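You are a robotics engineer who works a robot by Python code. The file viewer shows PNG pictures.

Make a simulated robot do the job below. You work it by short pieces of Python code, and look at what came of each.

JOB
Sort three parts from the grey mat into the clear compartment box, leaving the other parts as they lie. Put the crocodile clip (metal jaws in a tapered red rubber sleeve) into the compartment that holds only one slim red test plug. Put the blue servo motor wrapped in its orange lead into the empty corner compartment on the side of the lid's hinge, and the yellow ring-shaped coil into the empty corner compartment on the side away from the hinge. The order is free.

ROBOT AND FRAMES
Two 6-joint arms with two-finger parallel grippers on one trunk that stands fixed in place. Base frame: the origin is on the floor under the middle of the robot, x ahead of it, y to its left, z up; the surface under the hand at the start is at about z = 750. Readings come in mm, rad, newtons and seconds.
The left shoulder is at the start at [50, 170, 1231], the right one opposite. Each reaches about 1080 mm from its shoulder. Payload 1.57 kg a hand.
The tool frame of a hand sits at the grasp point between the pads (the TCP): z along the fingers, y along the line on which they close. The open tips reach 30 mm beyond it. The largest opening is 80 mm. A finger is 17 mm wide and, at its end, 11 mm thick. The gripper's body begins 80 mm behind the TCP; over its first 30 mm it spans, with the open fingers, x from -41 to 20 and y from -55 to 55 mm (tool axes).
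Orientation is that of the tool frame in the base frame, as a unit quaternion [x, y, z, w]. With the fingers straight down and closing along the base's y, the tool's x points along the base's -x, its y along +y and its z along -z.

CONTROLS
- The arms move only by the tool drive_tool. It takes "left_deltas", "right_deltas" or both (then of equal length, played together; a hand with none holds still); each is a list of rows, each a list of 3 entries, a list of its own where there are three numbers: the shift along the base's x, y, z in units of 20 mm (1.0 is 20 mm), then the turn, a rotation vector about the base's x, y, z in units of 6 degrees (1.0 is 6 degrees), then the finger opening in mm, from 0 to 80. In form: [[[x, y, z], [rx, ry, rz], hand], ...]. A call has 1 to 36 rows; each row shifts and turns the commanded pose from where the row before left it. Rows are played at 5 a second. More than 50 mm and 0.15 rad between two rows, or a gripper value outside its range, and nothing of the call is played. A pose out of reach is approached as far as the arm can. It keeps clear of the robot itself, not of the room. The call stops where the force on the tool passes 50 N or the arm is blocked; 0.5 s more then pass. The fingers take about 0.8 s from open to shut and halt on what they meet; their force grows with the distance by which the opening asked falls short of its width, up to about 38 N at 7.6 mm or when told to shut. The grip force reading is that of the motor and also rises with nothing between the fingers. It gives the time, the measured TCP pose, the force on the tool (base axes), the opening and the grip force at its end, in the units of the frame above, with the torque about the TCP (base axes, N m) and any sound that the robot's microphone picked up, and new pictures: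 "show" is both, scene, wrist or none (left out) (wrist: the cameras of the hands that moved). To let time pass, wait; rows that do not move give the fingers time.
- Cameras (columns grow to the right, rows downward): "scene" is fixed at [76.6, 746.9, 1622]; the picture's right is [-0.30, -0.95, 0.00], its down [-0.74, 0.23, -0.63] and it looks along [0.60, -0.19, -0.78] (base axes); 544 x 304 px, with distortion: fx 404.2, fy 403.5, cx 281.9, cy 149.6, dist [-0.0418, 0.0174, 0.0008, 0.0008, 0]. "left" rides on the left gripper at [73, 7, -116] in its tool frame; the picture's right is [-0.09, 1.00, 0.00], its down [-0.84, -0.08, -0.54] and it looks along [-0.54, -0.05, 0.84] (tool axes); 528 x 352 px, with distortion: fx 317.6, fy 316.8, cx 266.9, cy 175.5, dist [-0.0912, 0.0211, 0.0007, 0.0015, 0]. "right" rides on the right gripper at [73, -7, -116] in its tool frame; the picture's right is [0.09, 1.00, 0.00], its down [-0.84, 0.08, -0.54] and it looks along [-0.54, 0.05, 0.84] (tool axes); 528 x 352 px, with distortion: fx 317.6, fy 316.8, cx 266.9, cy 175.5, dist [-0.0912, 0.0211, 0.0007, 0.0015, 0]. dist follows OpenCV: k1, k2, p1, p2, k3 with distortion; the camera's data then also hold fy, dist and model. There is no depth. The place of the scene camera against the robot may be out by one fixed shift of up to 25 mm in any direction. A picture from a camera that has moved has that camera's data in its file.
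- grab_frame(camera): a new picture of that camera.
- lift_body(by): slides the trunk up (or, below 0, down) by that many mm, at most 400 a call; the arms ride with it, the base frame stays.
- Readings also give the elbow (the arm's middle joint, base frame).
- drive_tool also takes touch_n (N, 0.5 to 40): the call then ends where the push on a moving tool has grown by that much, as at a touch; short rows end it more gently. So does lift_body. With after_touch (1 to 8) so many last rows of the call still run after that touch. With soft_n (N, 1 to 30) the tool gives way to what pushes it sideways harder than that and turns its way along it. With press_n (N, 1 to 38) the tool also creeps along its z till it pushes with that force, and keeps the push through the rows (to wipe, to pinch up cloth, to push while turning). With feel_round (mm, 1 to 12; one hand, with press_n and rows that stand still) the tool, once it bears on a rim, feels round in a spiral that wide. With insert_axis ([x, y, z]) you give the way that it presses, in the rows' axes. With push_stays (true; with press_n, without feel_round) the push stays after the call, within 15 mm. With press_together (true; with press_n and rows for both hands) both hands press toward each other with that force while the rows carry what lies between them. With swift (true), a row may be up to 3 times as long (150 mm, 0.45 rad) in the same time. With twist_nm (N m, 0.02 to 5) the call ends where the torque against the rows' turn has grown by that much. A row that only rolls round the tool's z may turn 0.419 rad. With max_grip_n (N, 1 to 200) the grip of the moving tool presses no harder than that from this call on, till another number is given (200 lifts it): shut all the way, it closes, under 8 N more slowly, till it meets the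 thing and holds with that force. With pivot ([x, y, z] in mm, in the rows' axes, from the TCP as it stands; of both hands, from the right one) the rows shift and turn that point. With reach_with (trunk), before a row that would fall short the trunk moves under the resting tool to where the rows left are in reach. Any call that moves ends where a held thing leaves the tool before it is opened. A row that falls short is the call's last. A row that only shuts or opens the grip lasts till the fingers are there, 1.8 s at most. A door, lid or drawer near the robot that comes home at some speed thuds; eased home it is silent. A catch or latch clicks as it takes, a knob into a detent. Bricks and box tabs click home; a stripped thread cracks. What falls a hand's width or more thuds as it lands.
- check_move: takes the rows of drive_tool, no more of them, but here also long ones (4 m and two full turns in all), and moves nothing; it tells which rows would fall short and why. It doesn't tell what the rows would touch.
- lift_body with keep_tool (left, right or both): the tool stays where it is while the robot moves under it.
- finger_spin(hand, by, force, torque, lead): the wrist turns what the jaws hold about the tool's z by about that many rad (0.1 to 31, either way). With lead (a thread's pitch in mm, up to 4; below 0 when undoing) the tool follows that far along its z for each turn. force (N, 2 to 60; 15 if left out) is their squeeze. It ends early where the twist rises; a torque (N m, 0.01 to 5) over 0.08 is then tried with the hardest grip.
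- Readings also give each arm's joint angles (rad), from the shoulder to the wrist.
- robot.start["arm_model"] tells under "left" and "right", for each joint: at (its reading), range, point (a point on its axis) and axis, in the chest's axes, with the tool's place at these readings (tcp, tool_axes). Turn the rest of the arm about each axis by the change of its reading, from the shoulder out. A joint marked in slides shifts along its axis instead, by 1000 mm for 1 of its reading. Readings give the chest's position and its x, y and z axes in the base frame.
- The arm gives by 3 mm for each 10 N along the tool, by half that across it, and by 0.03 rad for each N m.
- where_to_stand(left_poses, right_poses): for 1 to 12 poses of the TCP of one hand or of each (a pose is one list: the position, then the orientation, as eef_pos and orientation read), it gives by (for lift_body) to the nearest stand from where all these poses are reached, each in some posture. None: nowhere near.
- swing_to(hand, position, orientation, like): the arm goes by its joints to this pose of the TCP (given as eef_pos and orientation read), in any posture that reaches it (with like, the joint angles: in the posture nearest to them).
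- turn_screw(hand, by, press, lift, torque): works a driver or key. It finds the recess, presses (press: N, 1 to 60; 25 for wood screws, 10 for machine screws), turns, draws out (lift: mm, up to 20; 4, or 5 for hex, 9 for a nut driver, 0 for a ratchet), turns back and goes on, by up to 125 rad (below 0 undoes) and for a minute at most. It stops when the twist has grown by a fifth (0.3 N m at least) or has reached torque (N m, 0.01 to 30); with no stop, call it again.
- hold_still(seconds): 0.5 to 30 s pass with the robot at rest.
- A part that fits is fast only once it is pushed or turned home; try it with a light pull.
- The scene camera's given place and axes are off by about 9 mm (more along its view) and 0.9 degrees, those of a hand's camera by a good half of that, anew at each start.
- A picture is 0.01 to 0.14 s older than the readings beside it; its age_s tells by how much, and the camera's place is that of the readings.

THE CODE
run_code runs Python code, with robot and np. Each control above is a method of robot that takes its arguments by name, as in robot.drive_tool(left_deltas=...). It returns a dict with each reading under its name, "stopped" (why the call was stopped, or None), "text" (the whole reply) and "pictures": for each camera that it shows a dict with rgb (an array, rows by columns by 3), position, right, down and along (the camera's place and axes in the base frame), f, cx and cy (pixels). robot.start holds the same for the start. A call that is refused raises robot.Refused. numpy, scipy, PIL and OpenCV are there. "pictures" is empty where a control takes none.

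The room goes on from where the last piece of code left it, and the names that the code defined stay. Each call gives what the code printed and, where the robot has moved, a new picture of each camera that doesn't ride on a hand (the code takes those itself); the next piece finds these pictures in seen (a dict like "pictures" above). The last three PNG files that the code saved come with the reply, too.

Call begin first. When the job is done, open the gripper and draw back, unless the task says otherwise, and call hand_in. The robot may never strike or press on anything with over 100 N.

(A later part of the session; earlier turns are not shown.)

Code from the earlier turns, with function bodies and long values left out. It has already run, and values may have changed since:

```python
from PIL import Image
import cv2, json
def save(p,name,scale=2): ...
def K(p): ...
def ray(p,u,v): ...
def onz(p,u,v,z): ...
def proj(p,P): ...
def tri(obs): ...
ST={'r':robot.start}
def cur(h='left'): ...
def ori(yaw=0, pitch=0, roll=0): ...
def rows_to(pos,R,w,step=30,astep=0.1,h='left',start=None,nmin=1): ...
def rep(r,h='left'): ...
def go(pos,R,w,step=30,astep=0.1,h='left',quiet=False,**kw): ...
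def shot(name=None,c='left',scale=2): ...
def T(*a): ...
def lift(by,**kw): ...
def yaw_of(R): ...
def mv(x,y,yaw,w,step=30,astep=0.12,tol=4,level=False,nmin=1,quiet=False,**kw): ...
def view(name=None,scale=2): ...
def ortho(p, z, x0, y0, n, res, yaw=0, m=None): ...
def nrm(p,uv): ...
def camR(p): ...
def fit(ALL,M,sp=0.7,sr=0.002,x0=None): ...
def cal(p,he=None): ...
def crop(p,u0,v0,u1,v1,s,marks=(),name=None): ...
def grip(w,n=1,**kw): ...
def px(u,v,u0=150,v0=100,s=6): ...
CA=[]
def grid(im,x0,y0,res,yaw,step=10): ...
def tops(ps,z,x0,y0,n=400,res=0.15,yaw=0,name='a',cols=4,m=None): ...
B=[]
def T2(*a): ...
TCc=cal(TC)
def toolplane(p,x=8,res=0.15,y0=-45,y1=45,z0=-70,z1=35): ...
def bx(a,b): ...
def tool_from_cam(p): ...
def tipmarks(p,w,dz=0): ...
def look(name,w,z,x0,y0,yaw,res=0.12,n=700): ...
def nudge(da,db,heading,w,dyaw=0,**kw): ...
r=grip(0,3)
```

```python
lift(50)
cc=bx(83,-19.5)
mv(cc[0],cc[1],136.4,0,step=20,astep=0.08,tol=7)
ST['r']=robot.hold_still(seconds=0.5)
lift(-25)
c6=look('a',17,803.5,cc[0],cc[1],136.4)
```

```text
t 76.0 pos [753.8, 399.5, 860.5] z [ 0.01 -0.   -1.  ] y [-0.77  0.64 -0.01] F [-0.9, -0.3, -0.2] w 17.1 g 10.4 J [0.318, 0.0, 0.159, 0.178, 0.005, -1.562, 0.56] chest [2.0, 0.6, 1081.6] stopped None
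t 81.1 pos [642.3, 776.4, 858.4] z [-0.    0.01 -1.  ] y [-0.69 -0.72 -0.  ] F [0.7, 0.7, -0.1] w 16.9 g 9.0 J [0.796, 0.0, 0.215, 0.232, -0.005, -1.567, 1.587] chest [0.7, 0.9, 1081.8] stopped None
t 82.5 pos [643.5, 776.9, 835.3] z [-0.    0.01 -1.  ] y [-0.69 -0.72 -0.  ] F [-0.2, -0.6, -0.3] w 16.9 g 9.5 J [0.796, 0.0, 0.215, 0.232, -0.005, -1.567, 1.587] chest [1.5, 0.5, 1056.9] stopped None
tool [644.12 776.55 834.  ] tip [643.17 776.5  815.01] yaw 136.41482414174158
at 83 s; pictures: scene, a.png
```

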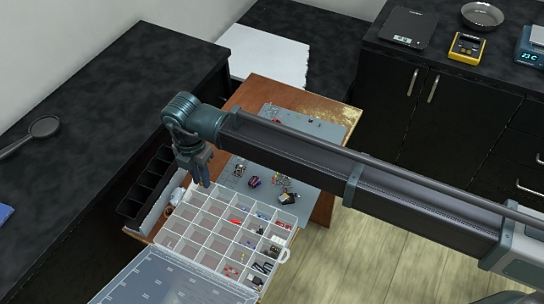

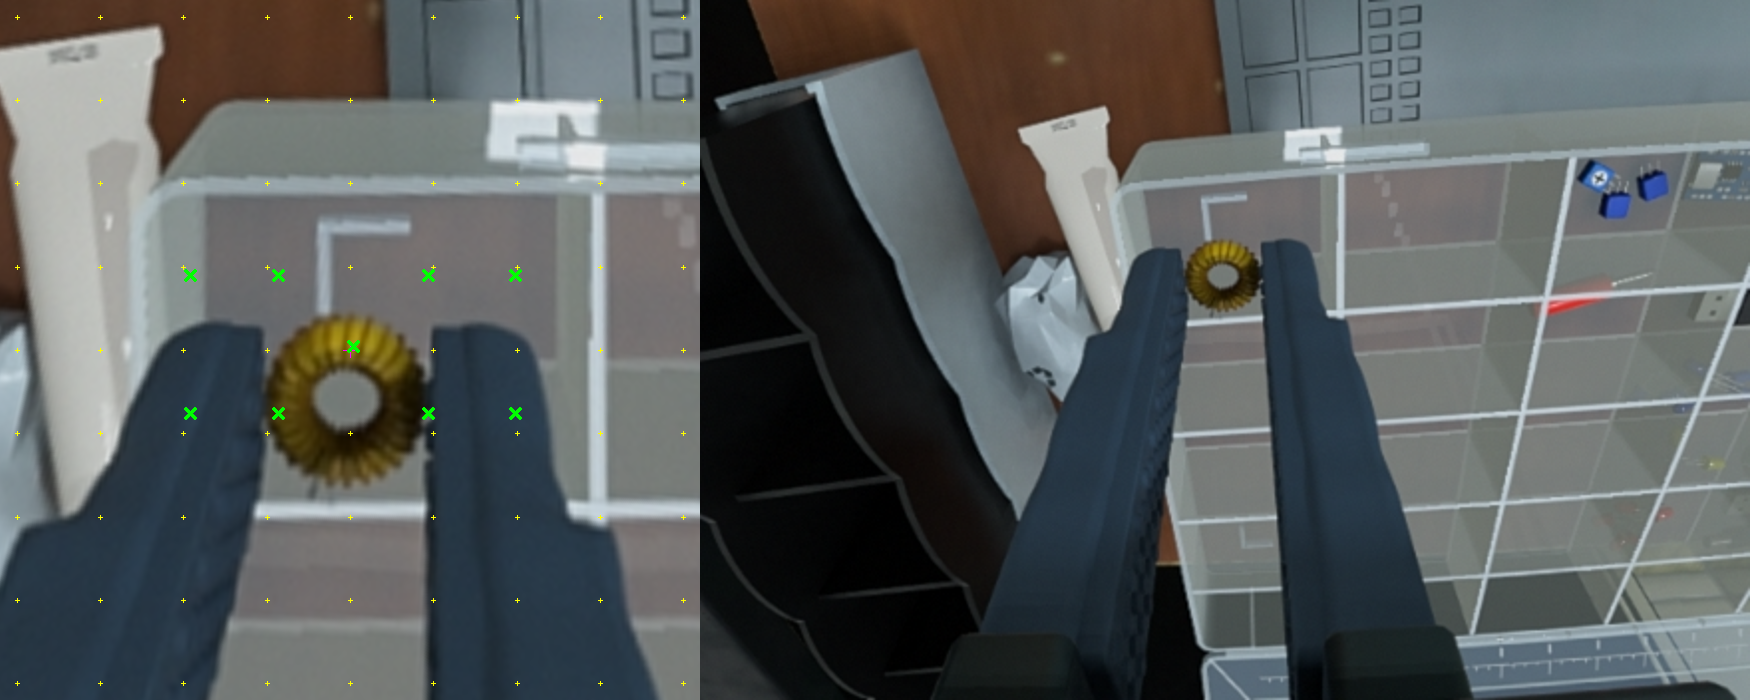

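```python
nudge(0,1.9,136.4,0)
r=lift(-22,touch_n=2.5)
c7=look('a',17,803.5,cc[0],cc[1],136.4)
if not r['stopped']:
    r=lift(-25,touch_n=2.5)
    c8=look('b',17,766,cc[0],cc[1],136.4)
```

```text
t 83.1 pos [643.0, 775.8, 834.5] z [-0.    0.01 -1.  ] y [-0.69 -0.72 -0.  ] F [-0.5, 0.4, -0.2] w 16.9 g 9.1 J [0.796, 0.0, 0.213, 0.23, -0.005, -1.567, 1.587] chest [1.5, 0.5, 1057.0] stopped None
t 85.3 pos [642.1, 775.3, 812.2] z [-0.    0.01 -1.  ] y [-0.69 -0.72 -0.  ] F [-0.3, -0.4, -0.4] w 16.9 g 9.5 J [0.794, 0.0, 0.213, 0.23, -0.005, -1.567, 1.587] chest [1.6, 1.4, 1032.9] stopped None
tool [642.66 776.66 811.96] tip [641.75 776.63 792.96] yaw 136.39089025832664
t 87.5 pos [643.4, 774.6, 788.2] z [-0.    0.01 -1.  ] y [-0.69 -0.72 -0.  ] F [-0.5, -0.1, 0.8] w 16.9 g 9.2 J [0.794, 0.0, 0.213, 0.23, -0.005, -1.567, 1.587] chest [0.9, -0.2, 1008.3] stopped None
tool [642.62 775.51 788.55] tip [641.69 775.46 769.55] yaw 136.41563920301533
at 88 s; pictures: scene, a.png, b.png
```

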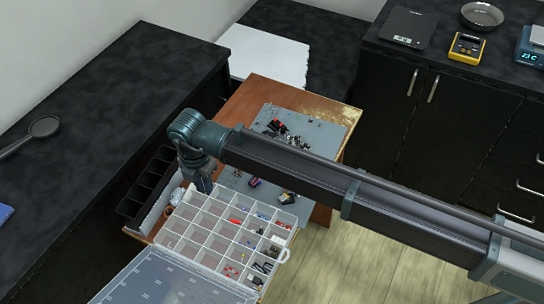

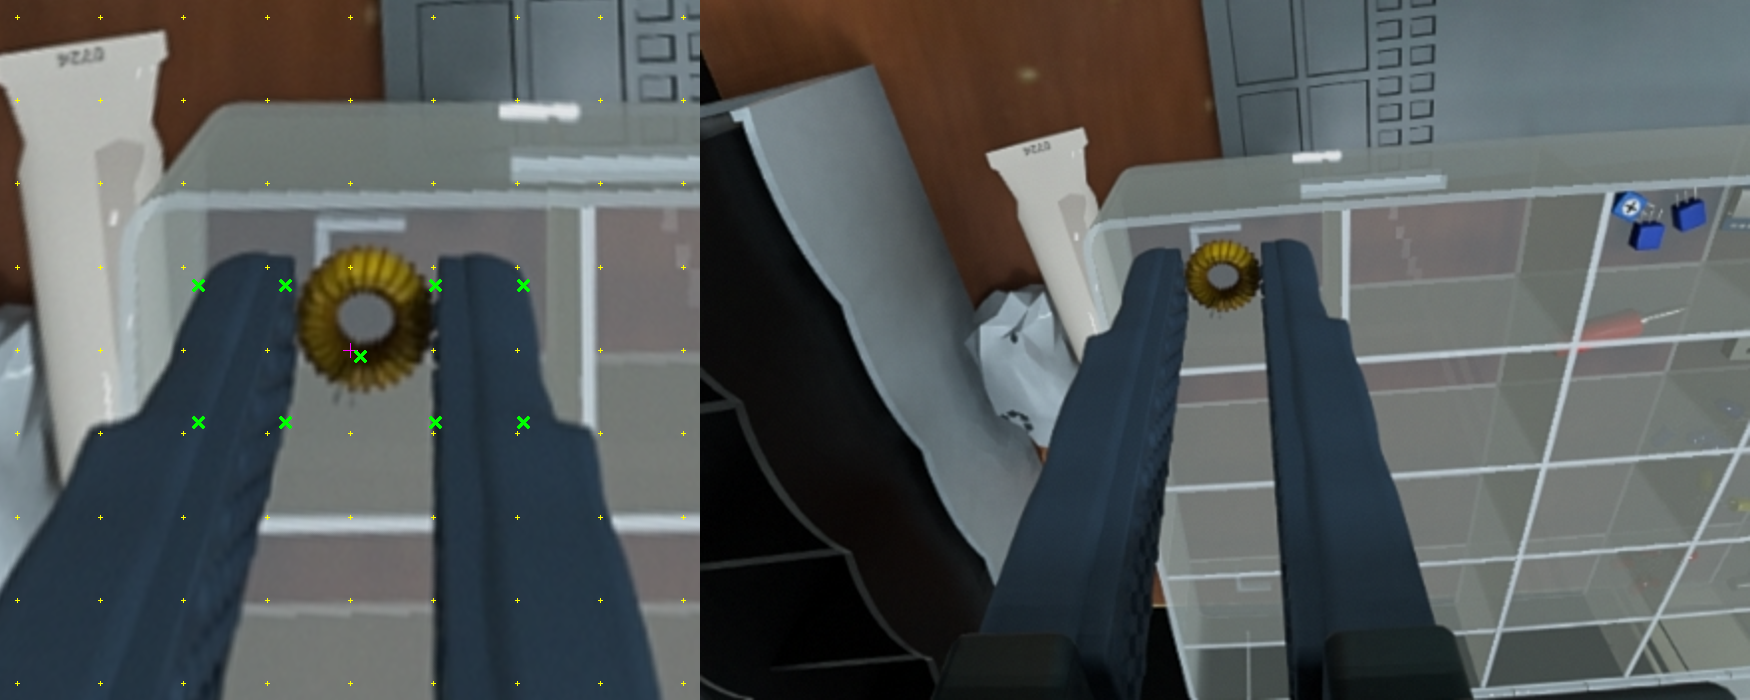

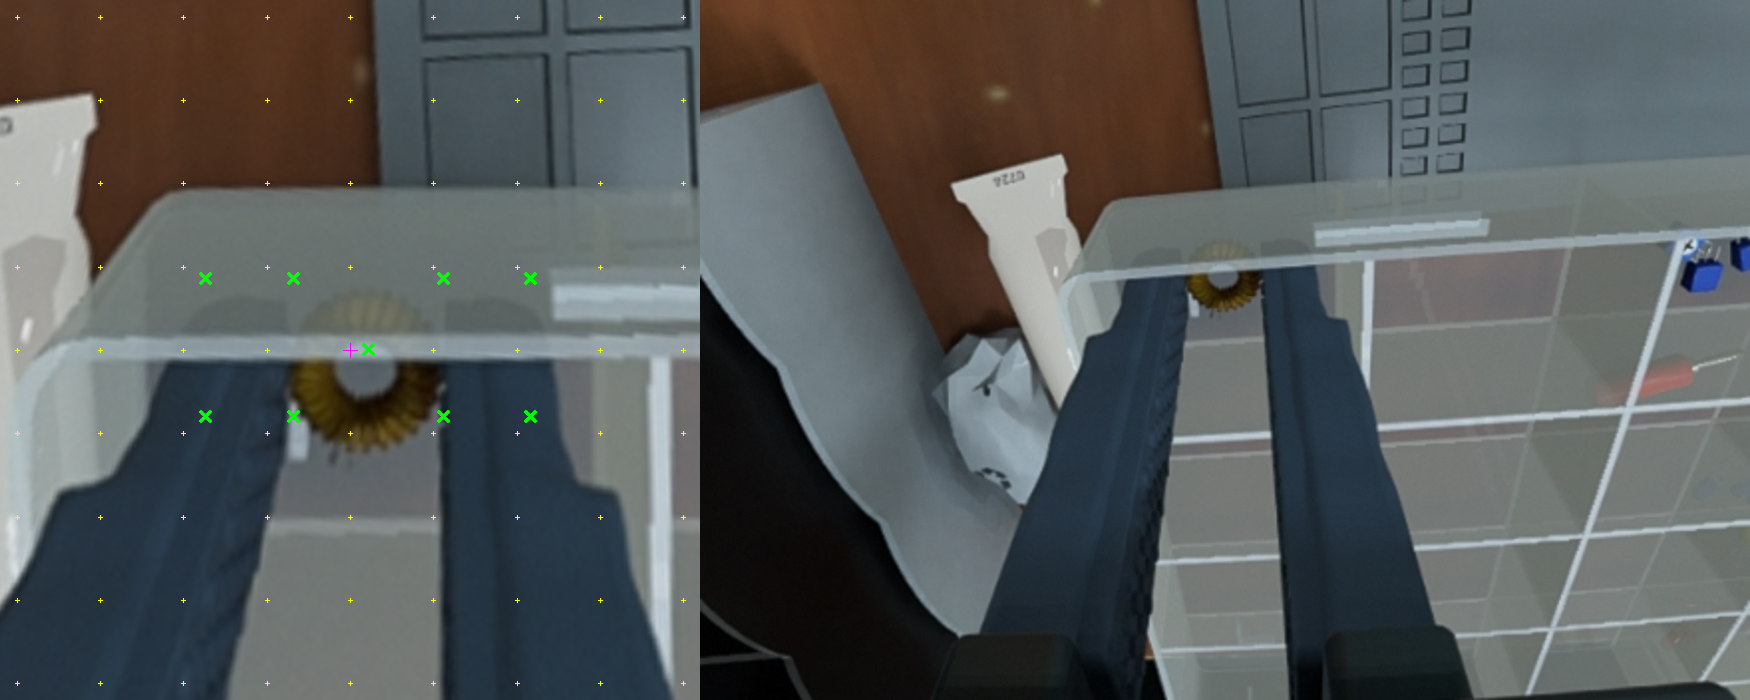

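```python
r=lift(-1.5,touch_n=2)
grip(22,4)
lift(20);lift(50)
c9=look('a',22,768,cc[0],cc[1],136.4)
```

```text
t 88.5 pos [641.4, 775.0, 787.8] z [-0.    0.01 -1.  ] y [-0.69 -0.72 -0.  ] F [0.6, -0.1, 3.5] w 16.9 g 9.3 J [0.794, 0.0, 0.213, 0.23, -0.005, -1.567, 1.587] chest [0.7, 0.8, 1007.6] stopped the force on the tool changed by as much as was asked; the commanded pose is now the measured one
t 90.0 pos [641.0, 775.0, 787.5] z [-0.    0.01 -1.  ] y [-0.69 -0.72 -0.  ] F [0.2, -0.5, -0.4] w 21.9 g 0.2 J [0.794, 0.0, 0.213, 0.23, -0.005, -1.569, 1.587] chest [0.8, 1.1, 1007.6] stopped None
t 91.0 pos [642.1, 775.8, 806.8] z [-0.    0.01 -1.  ] y [-0.69 -0.72 -0.  ] F [-0.1, -0.3, -0.3] w 21.9 g 0.0 J [0.794, 0.0, 0.213, 0.23, -0.005, -1.569, 1.587] chest [0.9, 1.0, 1029.1] stopped None
t 91.9 pos [641.8, 774.8, 858.0] z [-0.    0.01 -1.  ] y [-0.69 -0.72 -0.  ] F [0.8, 0.6, -0.6] w 21.9 g 0.0 J [0.794, 0.0, 0.213, 0.23, -0.005, -1.569, 1.587] chest [0.7, 1.1, 1080.1] stopped None
tool [643.28 775.87 859.06] tip [642.37 775.82 840.06] yaw 136.43064254029122
at 92 s; pictures: scene, a.png
```

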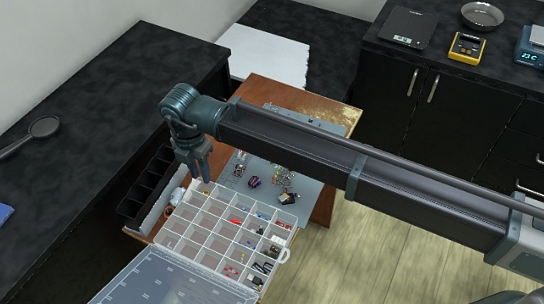

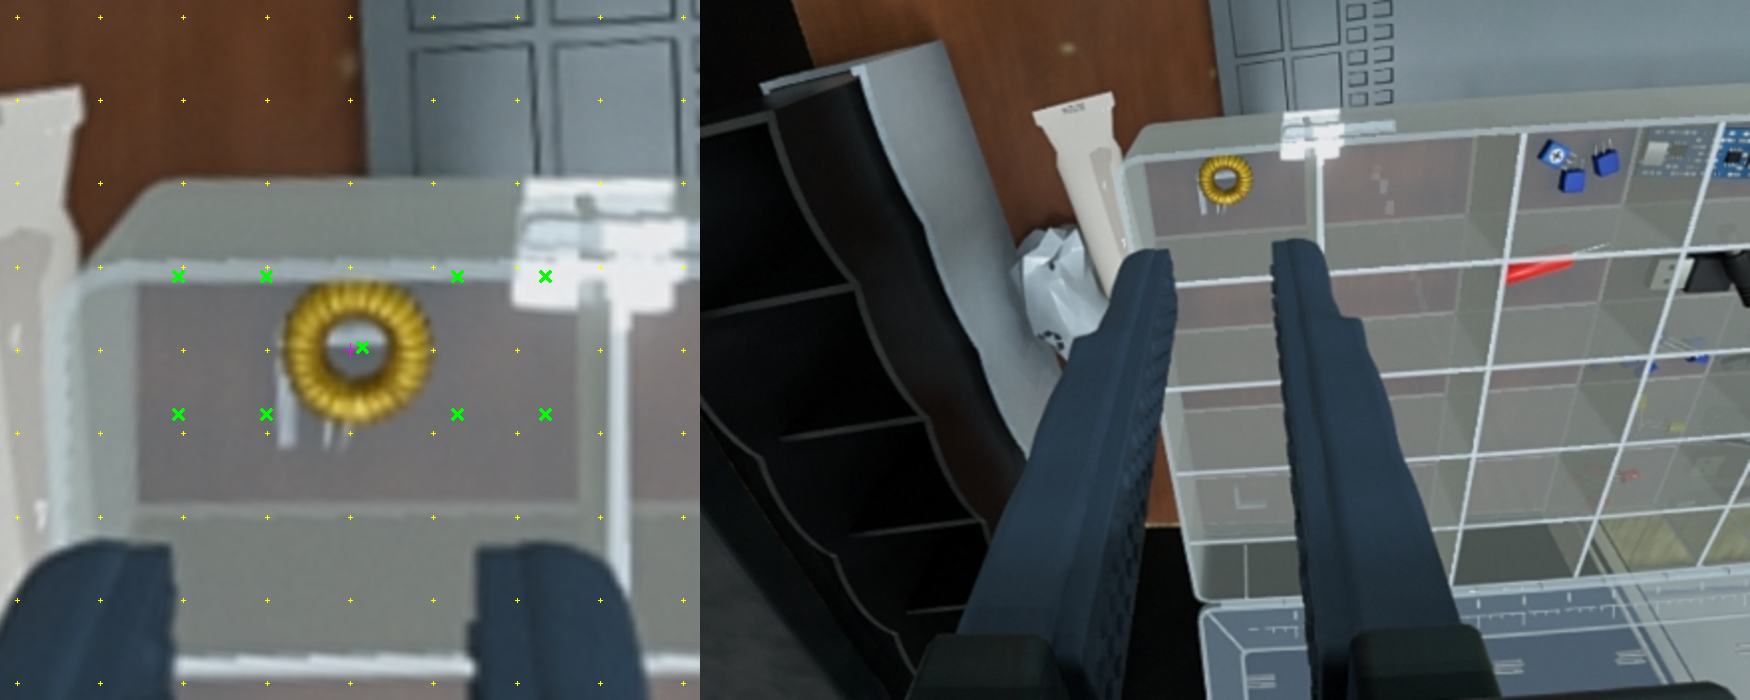

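```python
mv(635.7,462.3,69.5,28,tol=7)
lift(-50)
k1=look('a',28,767,635.7,462.3,69.5)
```

```text
t 94.6 pos [636.3, 462.1, 858.4] z [ 0.    0.01 -1.  ] y [-0.94  0.35  0.  ] F [0.7, 0.3, 0.1] w 27.8 g 0.1 J [0.459, 0.0, 0.119, 0.134, -0.009, -1.564, 0.754] chest [1.6, 0.3, 1078.0] stopped None
t 95.8 pos [635.5, 462.6, 807.6] z [ 0.    0.01 -1.  ] y [-0.94  0.35  0.  ] F [0.0, -0.5, -0.5] w 27.8 g 0.0 J [0.461, 0.0, 0.119, 0.134, -0.007, -1.566, 0.756] chest [0.1, 0.7, 1029.4] stopped None
tool [636.32 462.13 808.18] tip [635.87 463.03 789.19] yaw 69.60350109043523
at 96 s; pictures: scene, a.png
```

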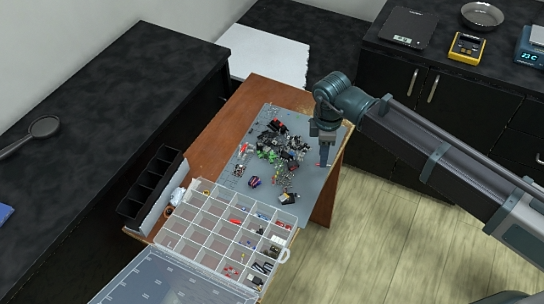

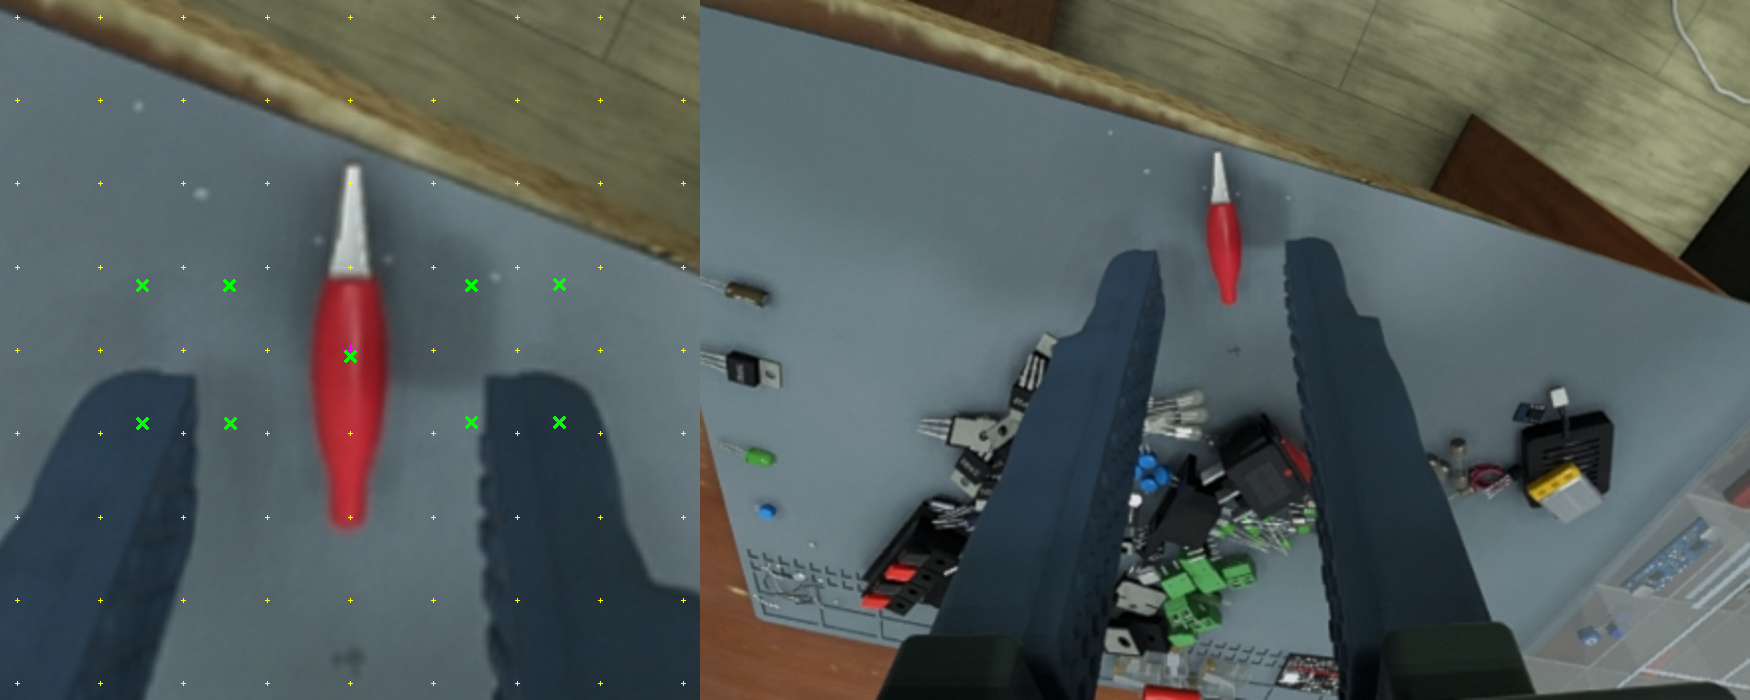

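```python
r=lift(-18,touch_n=3)
r=lift(-10,touch_n=2.5)
k2=look('a',28,767,635.7,462.3,69.5)
```

```text
t 97.6 pos [636.3, 461.0, 789.6] z [ 0.    0.01 -1.  ] y [-0.94  0.35  0.  ] F [-0.4, -0.2, 0.5] w 27.8 g 0.0 J [0.461, 0.0, 0.119, 0.134, -0.007, -1.566, 0.756] chest [0.7, 0.9, 1009.9] stopped None
t 98.9 pos [636.0, 462.1, 783.1] z [ 0.    0.01 -1.  ] y [-0.94  0.35 -0.  ] F [0.8, 0.4, 5.4] w 27.8 g 0.0 J [0.461, 0.0, 0.119, 0.134, -0.003, -1.566, 0.754] chest [1.3, -0.6, 1003.7] stopped the force on the tool changed by as much as was asked; the commanded pose is now the measured one
tool [635.2  462.08 783.5 ] tip [634.8  462.89 764.5 ] yaw 69.66685620569947
at 99 s; pictures: scene, a.png
```

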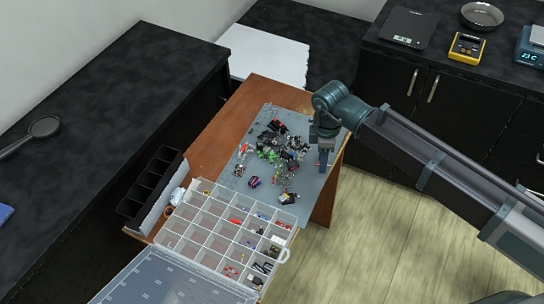

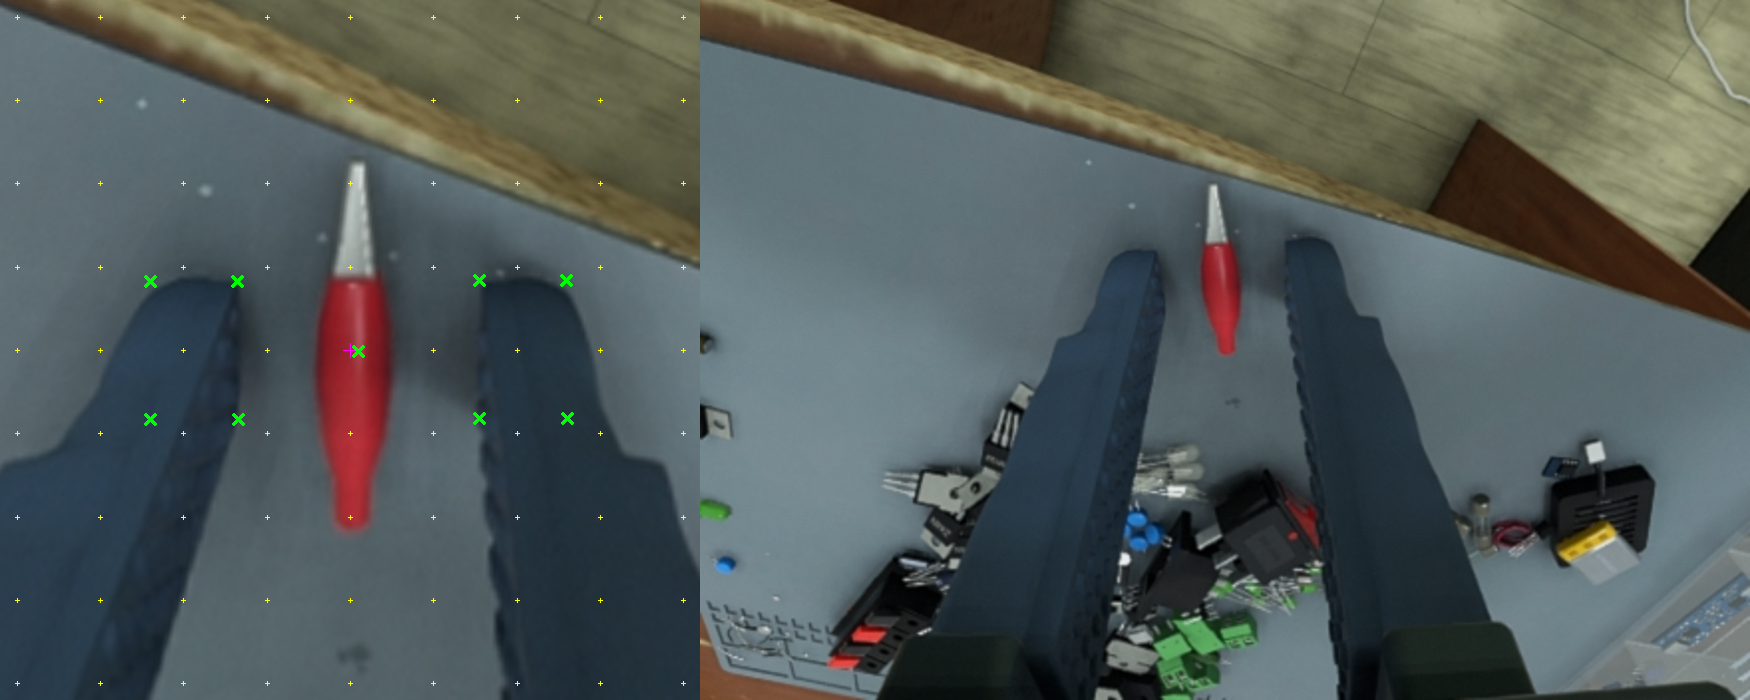

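```python
lift(1.5)
r=grip(0,1,max_grip_n=12)
r=grip(0,3)
k3=look('a',9,767,635.7,462.3,69.5)
lift(25)
k4=look('b',9,792,635.7,462.3,69.5)
```

```text
t 99.7 pos [634.3, 462.5, 784.1] z [ 0.    0.01 -1.  ] y [-0.94  0.35  0.  ] F [0.9, 0.5, -0.4] w 27.8 g 0.1 J [0.461, 0.0, 0.119, 0.134, -0.007, -1.566, 0.756] chest [1.4, 0.1, 1005.8] stopped None
t 101.7 pos [634.6, 462.0, 784.0] z [ 0.  0. -1.] y [-0.94  0.35 -0.  ] F [-0.2, 0.2, -0.5] w 7.8 g 16.5 J [0.463, 0.0, 0.119, 0.134, -0.003, -1.567, 0.754] chest [1.5, 0.1, 1005.8] stopped None
t 102.4 pos [634.6, 462.0, 784.0] z [ 0.  0. -1.] y [-0.94  0.35 -0.  ] F [-0.2, 0.6, -0.3] w 7.8 g 16.1 J [0.463, 0.0, 0.119, 0.134, -0.003, -1.567, 0.754] chest [1.5, 0.1, 1005.8] stopped None
tool [635.32 462.53 784.14] tip [634.85 463.34 765.14] yaw 69.72974982407216
t 103.4 pos [635.9, 461.5, 808.9] z [ 0.  0. -1.] y [-0.94  0.35 -0.  ] F [-0.3, 0.1, -0.1] w 7.8 g 16.1 J [0.461, 0.0, 0.119, 0.134, -0.003, -1.567, 0.754] chest [0.3, 1.1, 1030.1] stopped None
tool [635.78 462.4  810.15] tip [635.35 463.22 791.16] yaw 69.7034712162738
at 103 s; pictures: scene, a.png, b.png
```

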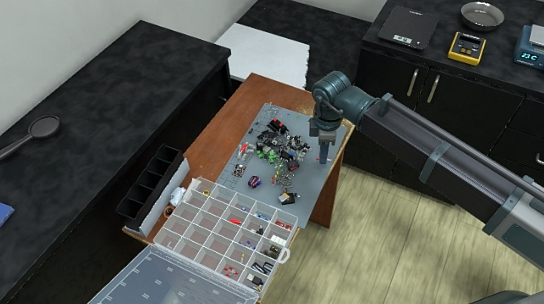

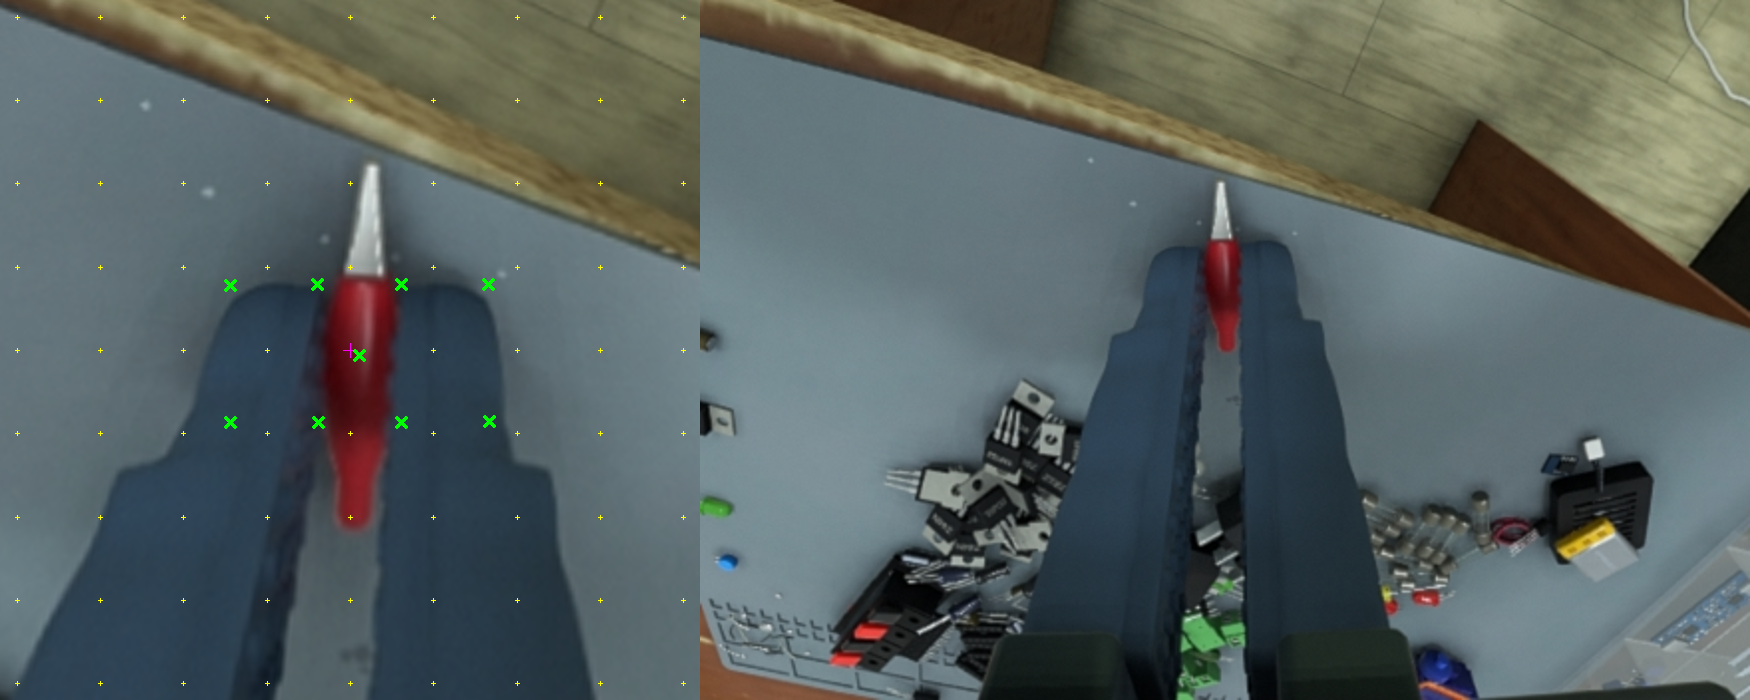

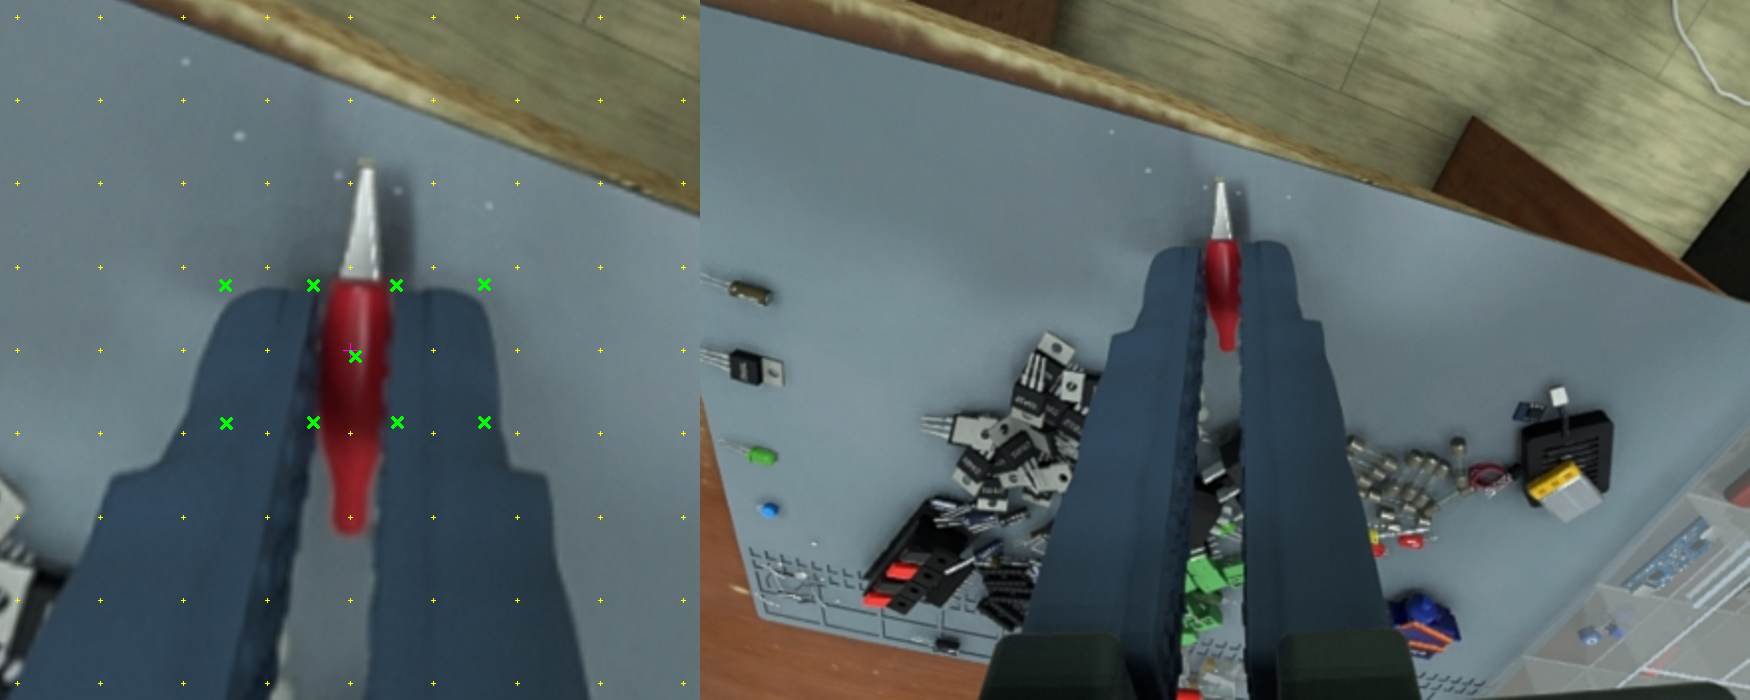

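```python
lift(45)
pc=bx(-27.7,19.5)
mv(pc[0],pc[1],46.4,0,step=20,astep=0.08,tol=7)
lift(-22)
k5=look('a',8,803.5,pc[0],pc[1],46.4)
tops([B[0],B[1],B[5],CA[3]],769.5,pc[0],pc[1],n=500,res=0.15,yaw=46.4,name='b',m=400)
```

```text
t 104.5 pos [633.8, 463.2, 854.4] z [ 0.  0. -1.] y [-0.94  0.35 -0.  ] F [0.0, 0.3, -0.5] w 7.8 g 15.8 J [0.463, 0.0, 0.119, 0.134, -0.003, -1.567, 0.754] chest [0.7, 0.7, 1074.1] stopped None
t 107.7 pos [540.0, 724.7, 855.0] z [ 0.    0.01 -1.  ] y [-0.73  0.69  0.  ] F [0.3, -0.3, 0.4] w 7.8 g 16.4 J [0.846, 0.0, 0.161, 0.175, -0.003, -1.562, -0.038] chest [0.6, 1.2, 1074.1] stopped None
t 108.6 pos [539.8, 723.7, 831.7] z [ 0.    0.01 -1.  ] y [-0.73  0.69  0.01] F [0.6, -0.8, -0.9] w 7.8 g 16.2 J [0.846, 0.0, 0.161, 0.175, -0.005, -1.56, -0.035] chest [0.9, 1.1, 1052.6] stopped None
tool [540.11 724.29 832.89] tip [540.01 725.34 813.9 ] yaw 46.402406547266615
at 109 s; pictures: scene, a.png, b.png
```

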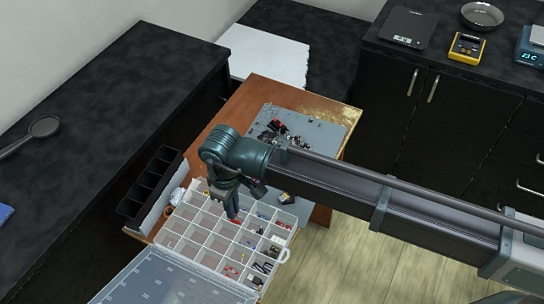

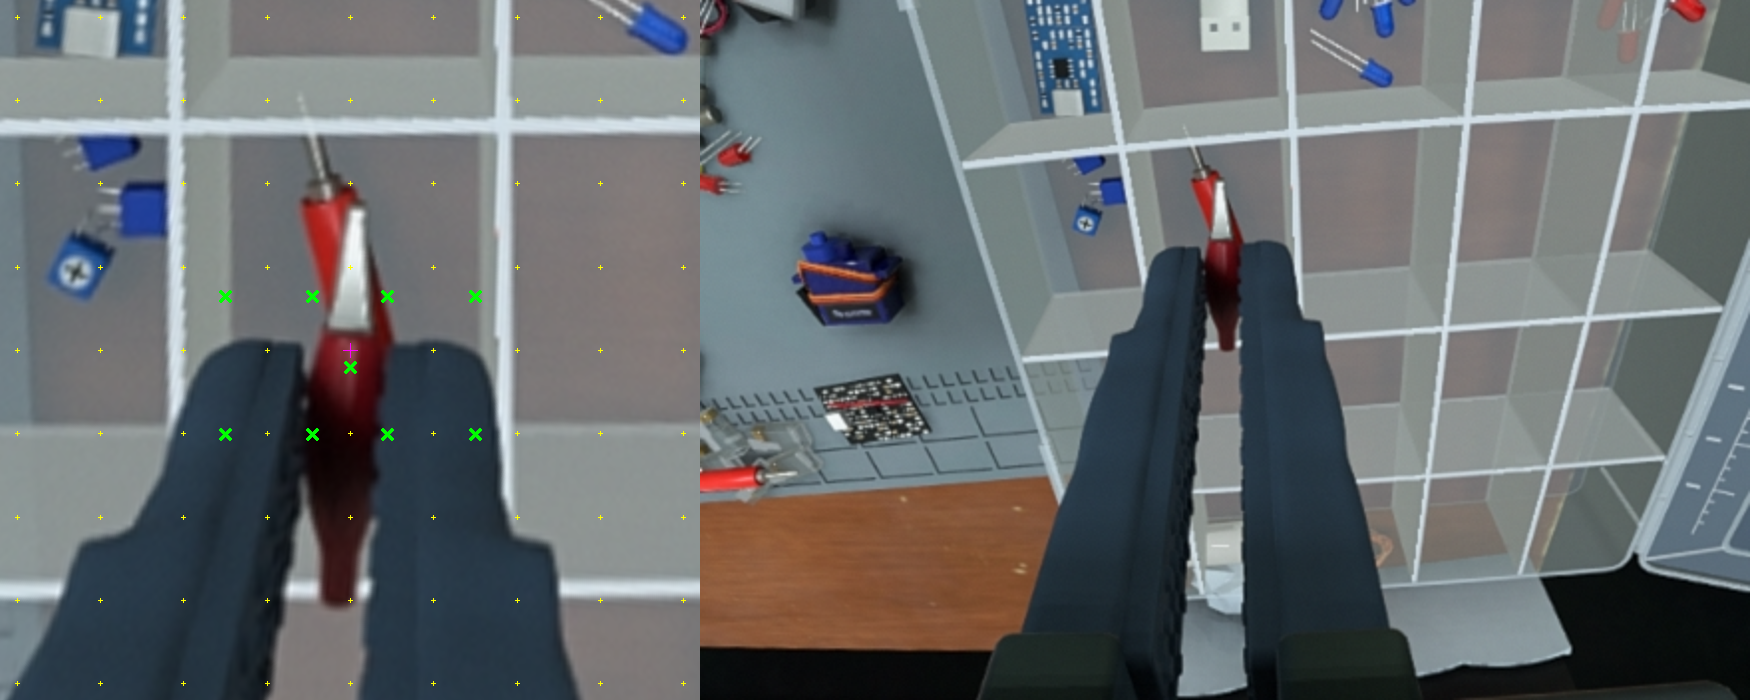

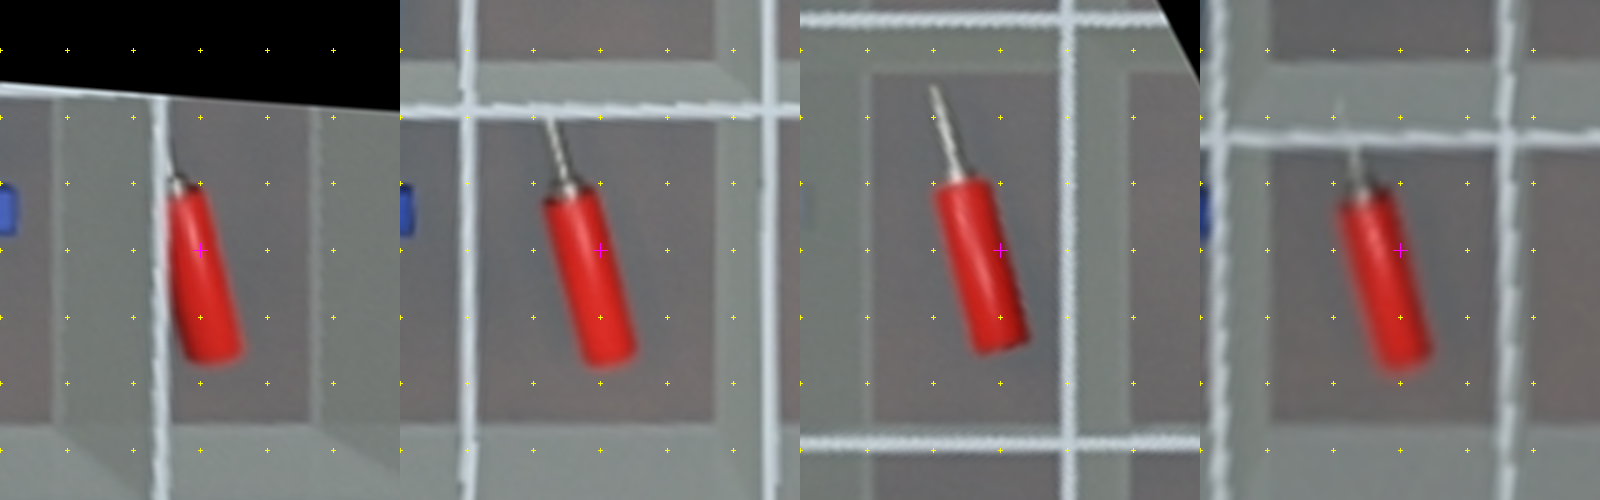

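```python
nudge(-2.5,9.3,46.4,0,dyaw=7)
r=lift(-4,touch_n=2)
k6=look('a',8,803.5,pc[0],pc[1],46.4)
```

```text
t 109.4 pos [530.5, 727.5, 831.8] z [ 0.  0. -1.] y [-0.8   0.59 -0.  ] F [-0.3, -0.3, 0.3] w 7.8 g 16.6 J [0.86, 0.0, 0.161, 0.175, 0.002, -1.56, 0.073] chest [0.9, 1.1, 1052.6] stopped None
t 110.3 pos [531.9, 728.8, 828.2] z [ 0.01  0.01 -1.  ] y [-0.8  0.6 -0. ] F [-0.9, 0.0, -0.4] w 7.8 g 16.1 J [0.86, 0.0, 0.161, 0.175, 0.002, -1.56, 0.073] chest [1.6, 0.8, 1049.6] stopped None
tool [530.93 727.05 828.2 ] tip [530.81 727.99 809.2 ] yaw 53.44644287194825
at 110 s; pictures: scene, a.png
```

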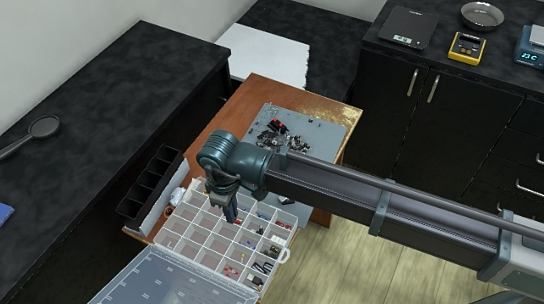

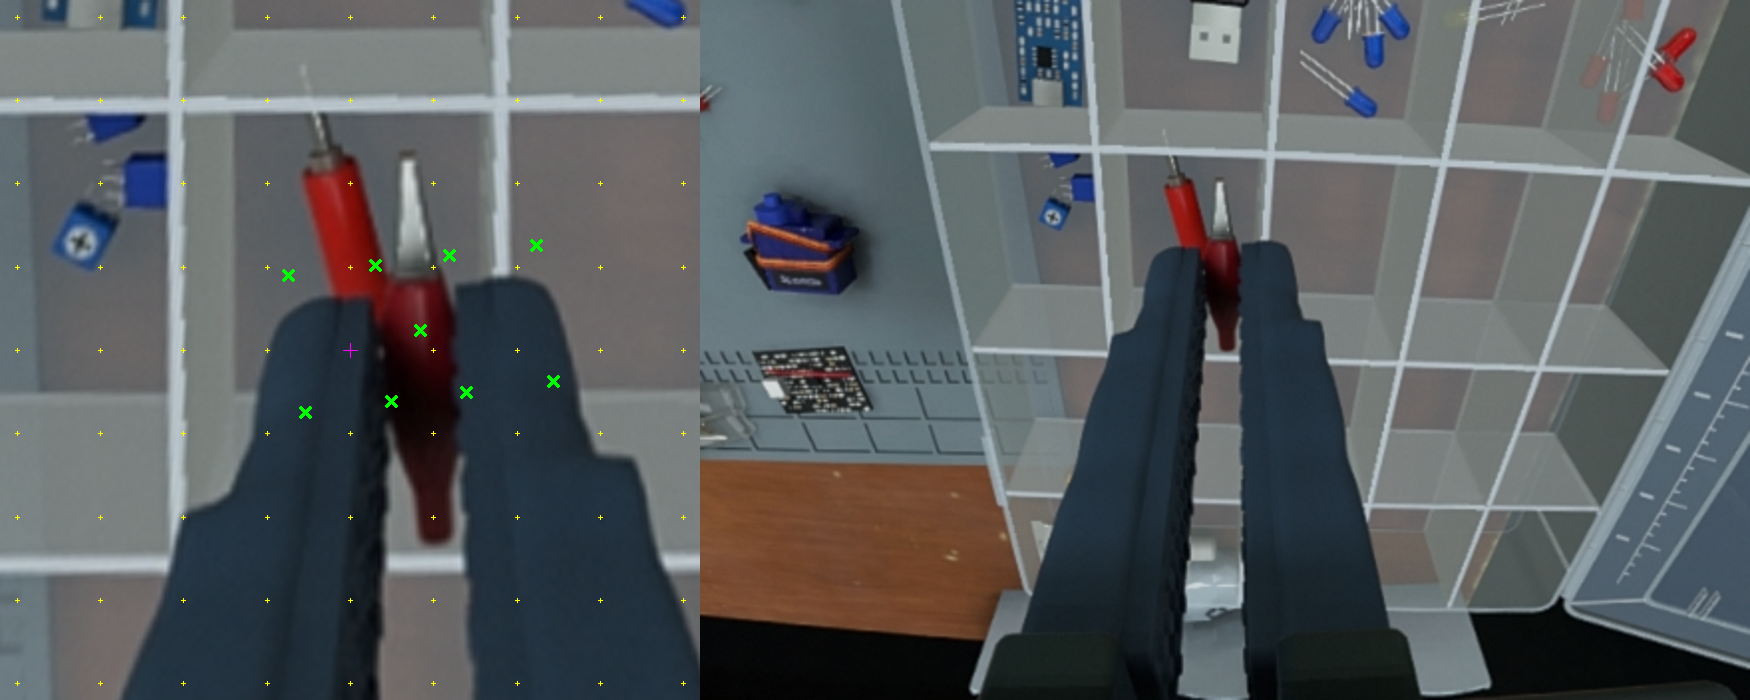

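```python
nudge(1.9,1.0,46.4,0)
r=lift(-2,touch_n=2)
k7=look('a',8,803.5,pc[0],pc[1],46.4)
```

```text
t 111.1 pos [531.6, 730.6, 828.6] z [ 0.01  0.01 -1.  ] y [-0.8  0.6 -0. ] F [-1.1, 0.0, 0.0] w 7.8 g 16.2 J [0.86, 0.0, 0.161, 0.175, 0.002, -1.56, 0.072] chest [1.6, 0.9, 1049.6] stopped None
t 111.7 pos [532.0, 729.5, 826.2] z [ 0.01  0.01 -1.  ] y [-0.8  0.6 -0. ] F [-0.6, 0.2, -0.3] w 7.8 g 16.2 J [0.86, 0.0, 0.161, 0.175, 0.002, -1.56, 0.072] chest [1.7, 1.5, 1047.0] stopped None
tool [533.7  731.38 826.63] tip [533.6  732.35 807.64] yaw 53.38337351419374
at 112 s; pictures: scene, a.png
```

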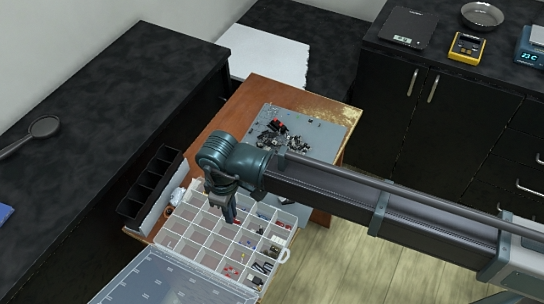

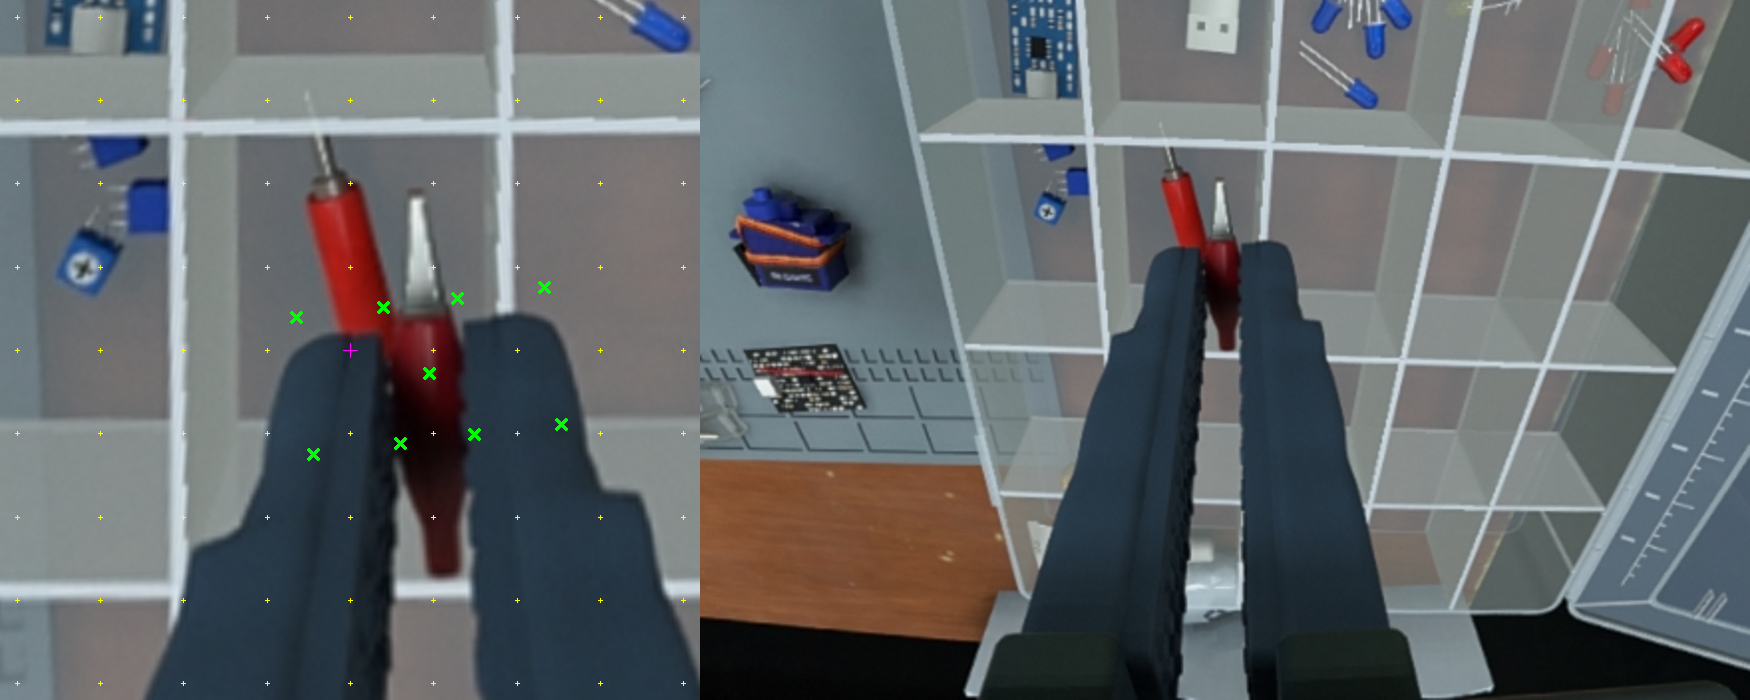

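```python
r=grip(12.5,5); print([l for l in r['text'].split('\n') if 'sound' in l or 'heard' in l])
k8=look('a',12.5,770,pc[0],pc[1],46.4)
lift(35)
grip(60,3)
k9=look('b',60,770,pc[0],pc[1],46.4)
```

```text
t 113.1 pos [531.6, 729.5, 826.4] z [ 0.01  0.01 -1.  ] y [-0.8  0.6 -0. ] F [-0.2, 0.4, 0.1] w 12.9 g 0.1 J [0.86, 0.0, 0.161, 0.175, 0.002, -1.562, 0.072] chest [1.6, 1.5, 1047.1] stopped None
[]
tool [533.29 731.4  826.84] tip [533.17 732.34 807.85] yaw 53.38563117901089
t 114.2 pos [532.0, 729.2, 860.8] z [ 0.01  0.01 -1.  ] y [-0.8  0.6 -0. ] F [0.2, -0.1, 1.1] w 12.9 g 0.0 J [0.86, 0.0, 0.161, 0.175, 0.002, -1.562, 0.073] chest [0.2, 1.6, 1083.1] stopped None
t 115.6 pos [531.8, 729.7, 860.8] z [ 0.  0. -1.] y [-0.8  0.6 -0. ] F [-1.1, 0.2, -0.2] w 60.3 g 0.0 J [0.86, 0.0, 0.162, 0.176, 0.002, -1.564, 0.072] chest [0.2, 1.6, 1083.1] stopped None
tool [532.93 730.55 860.98] tip [532.75 731.42 841.98] yaw 53.38738437893849
at 116 s; pictures: scene, a.png, b.png
```

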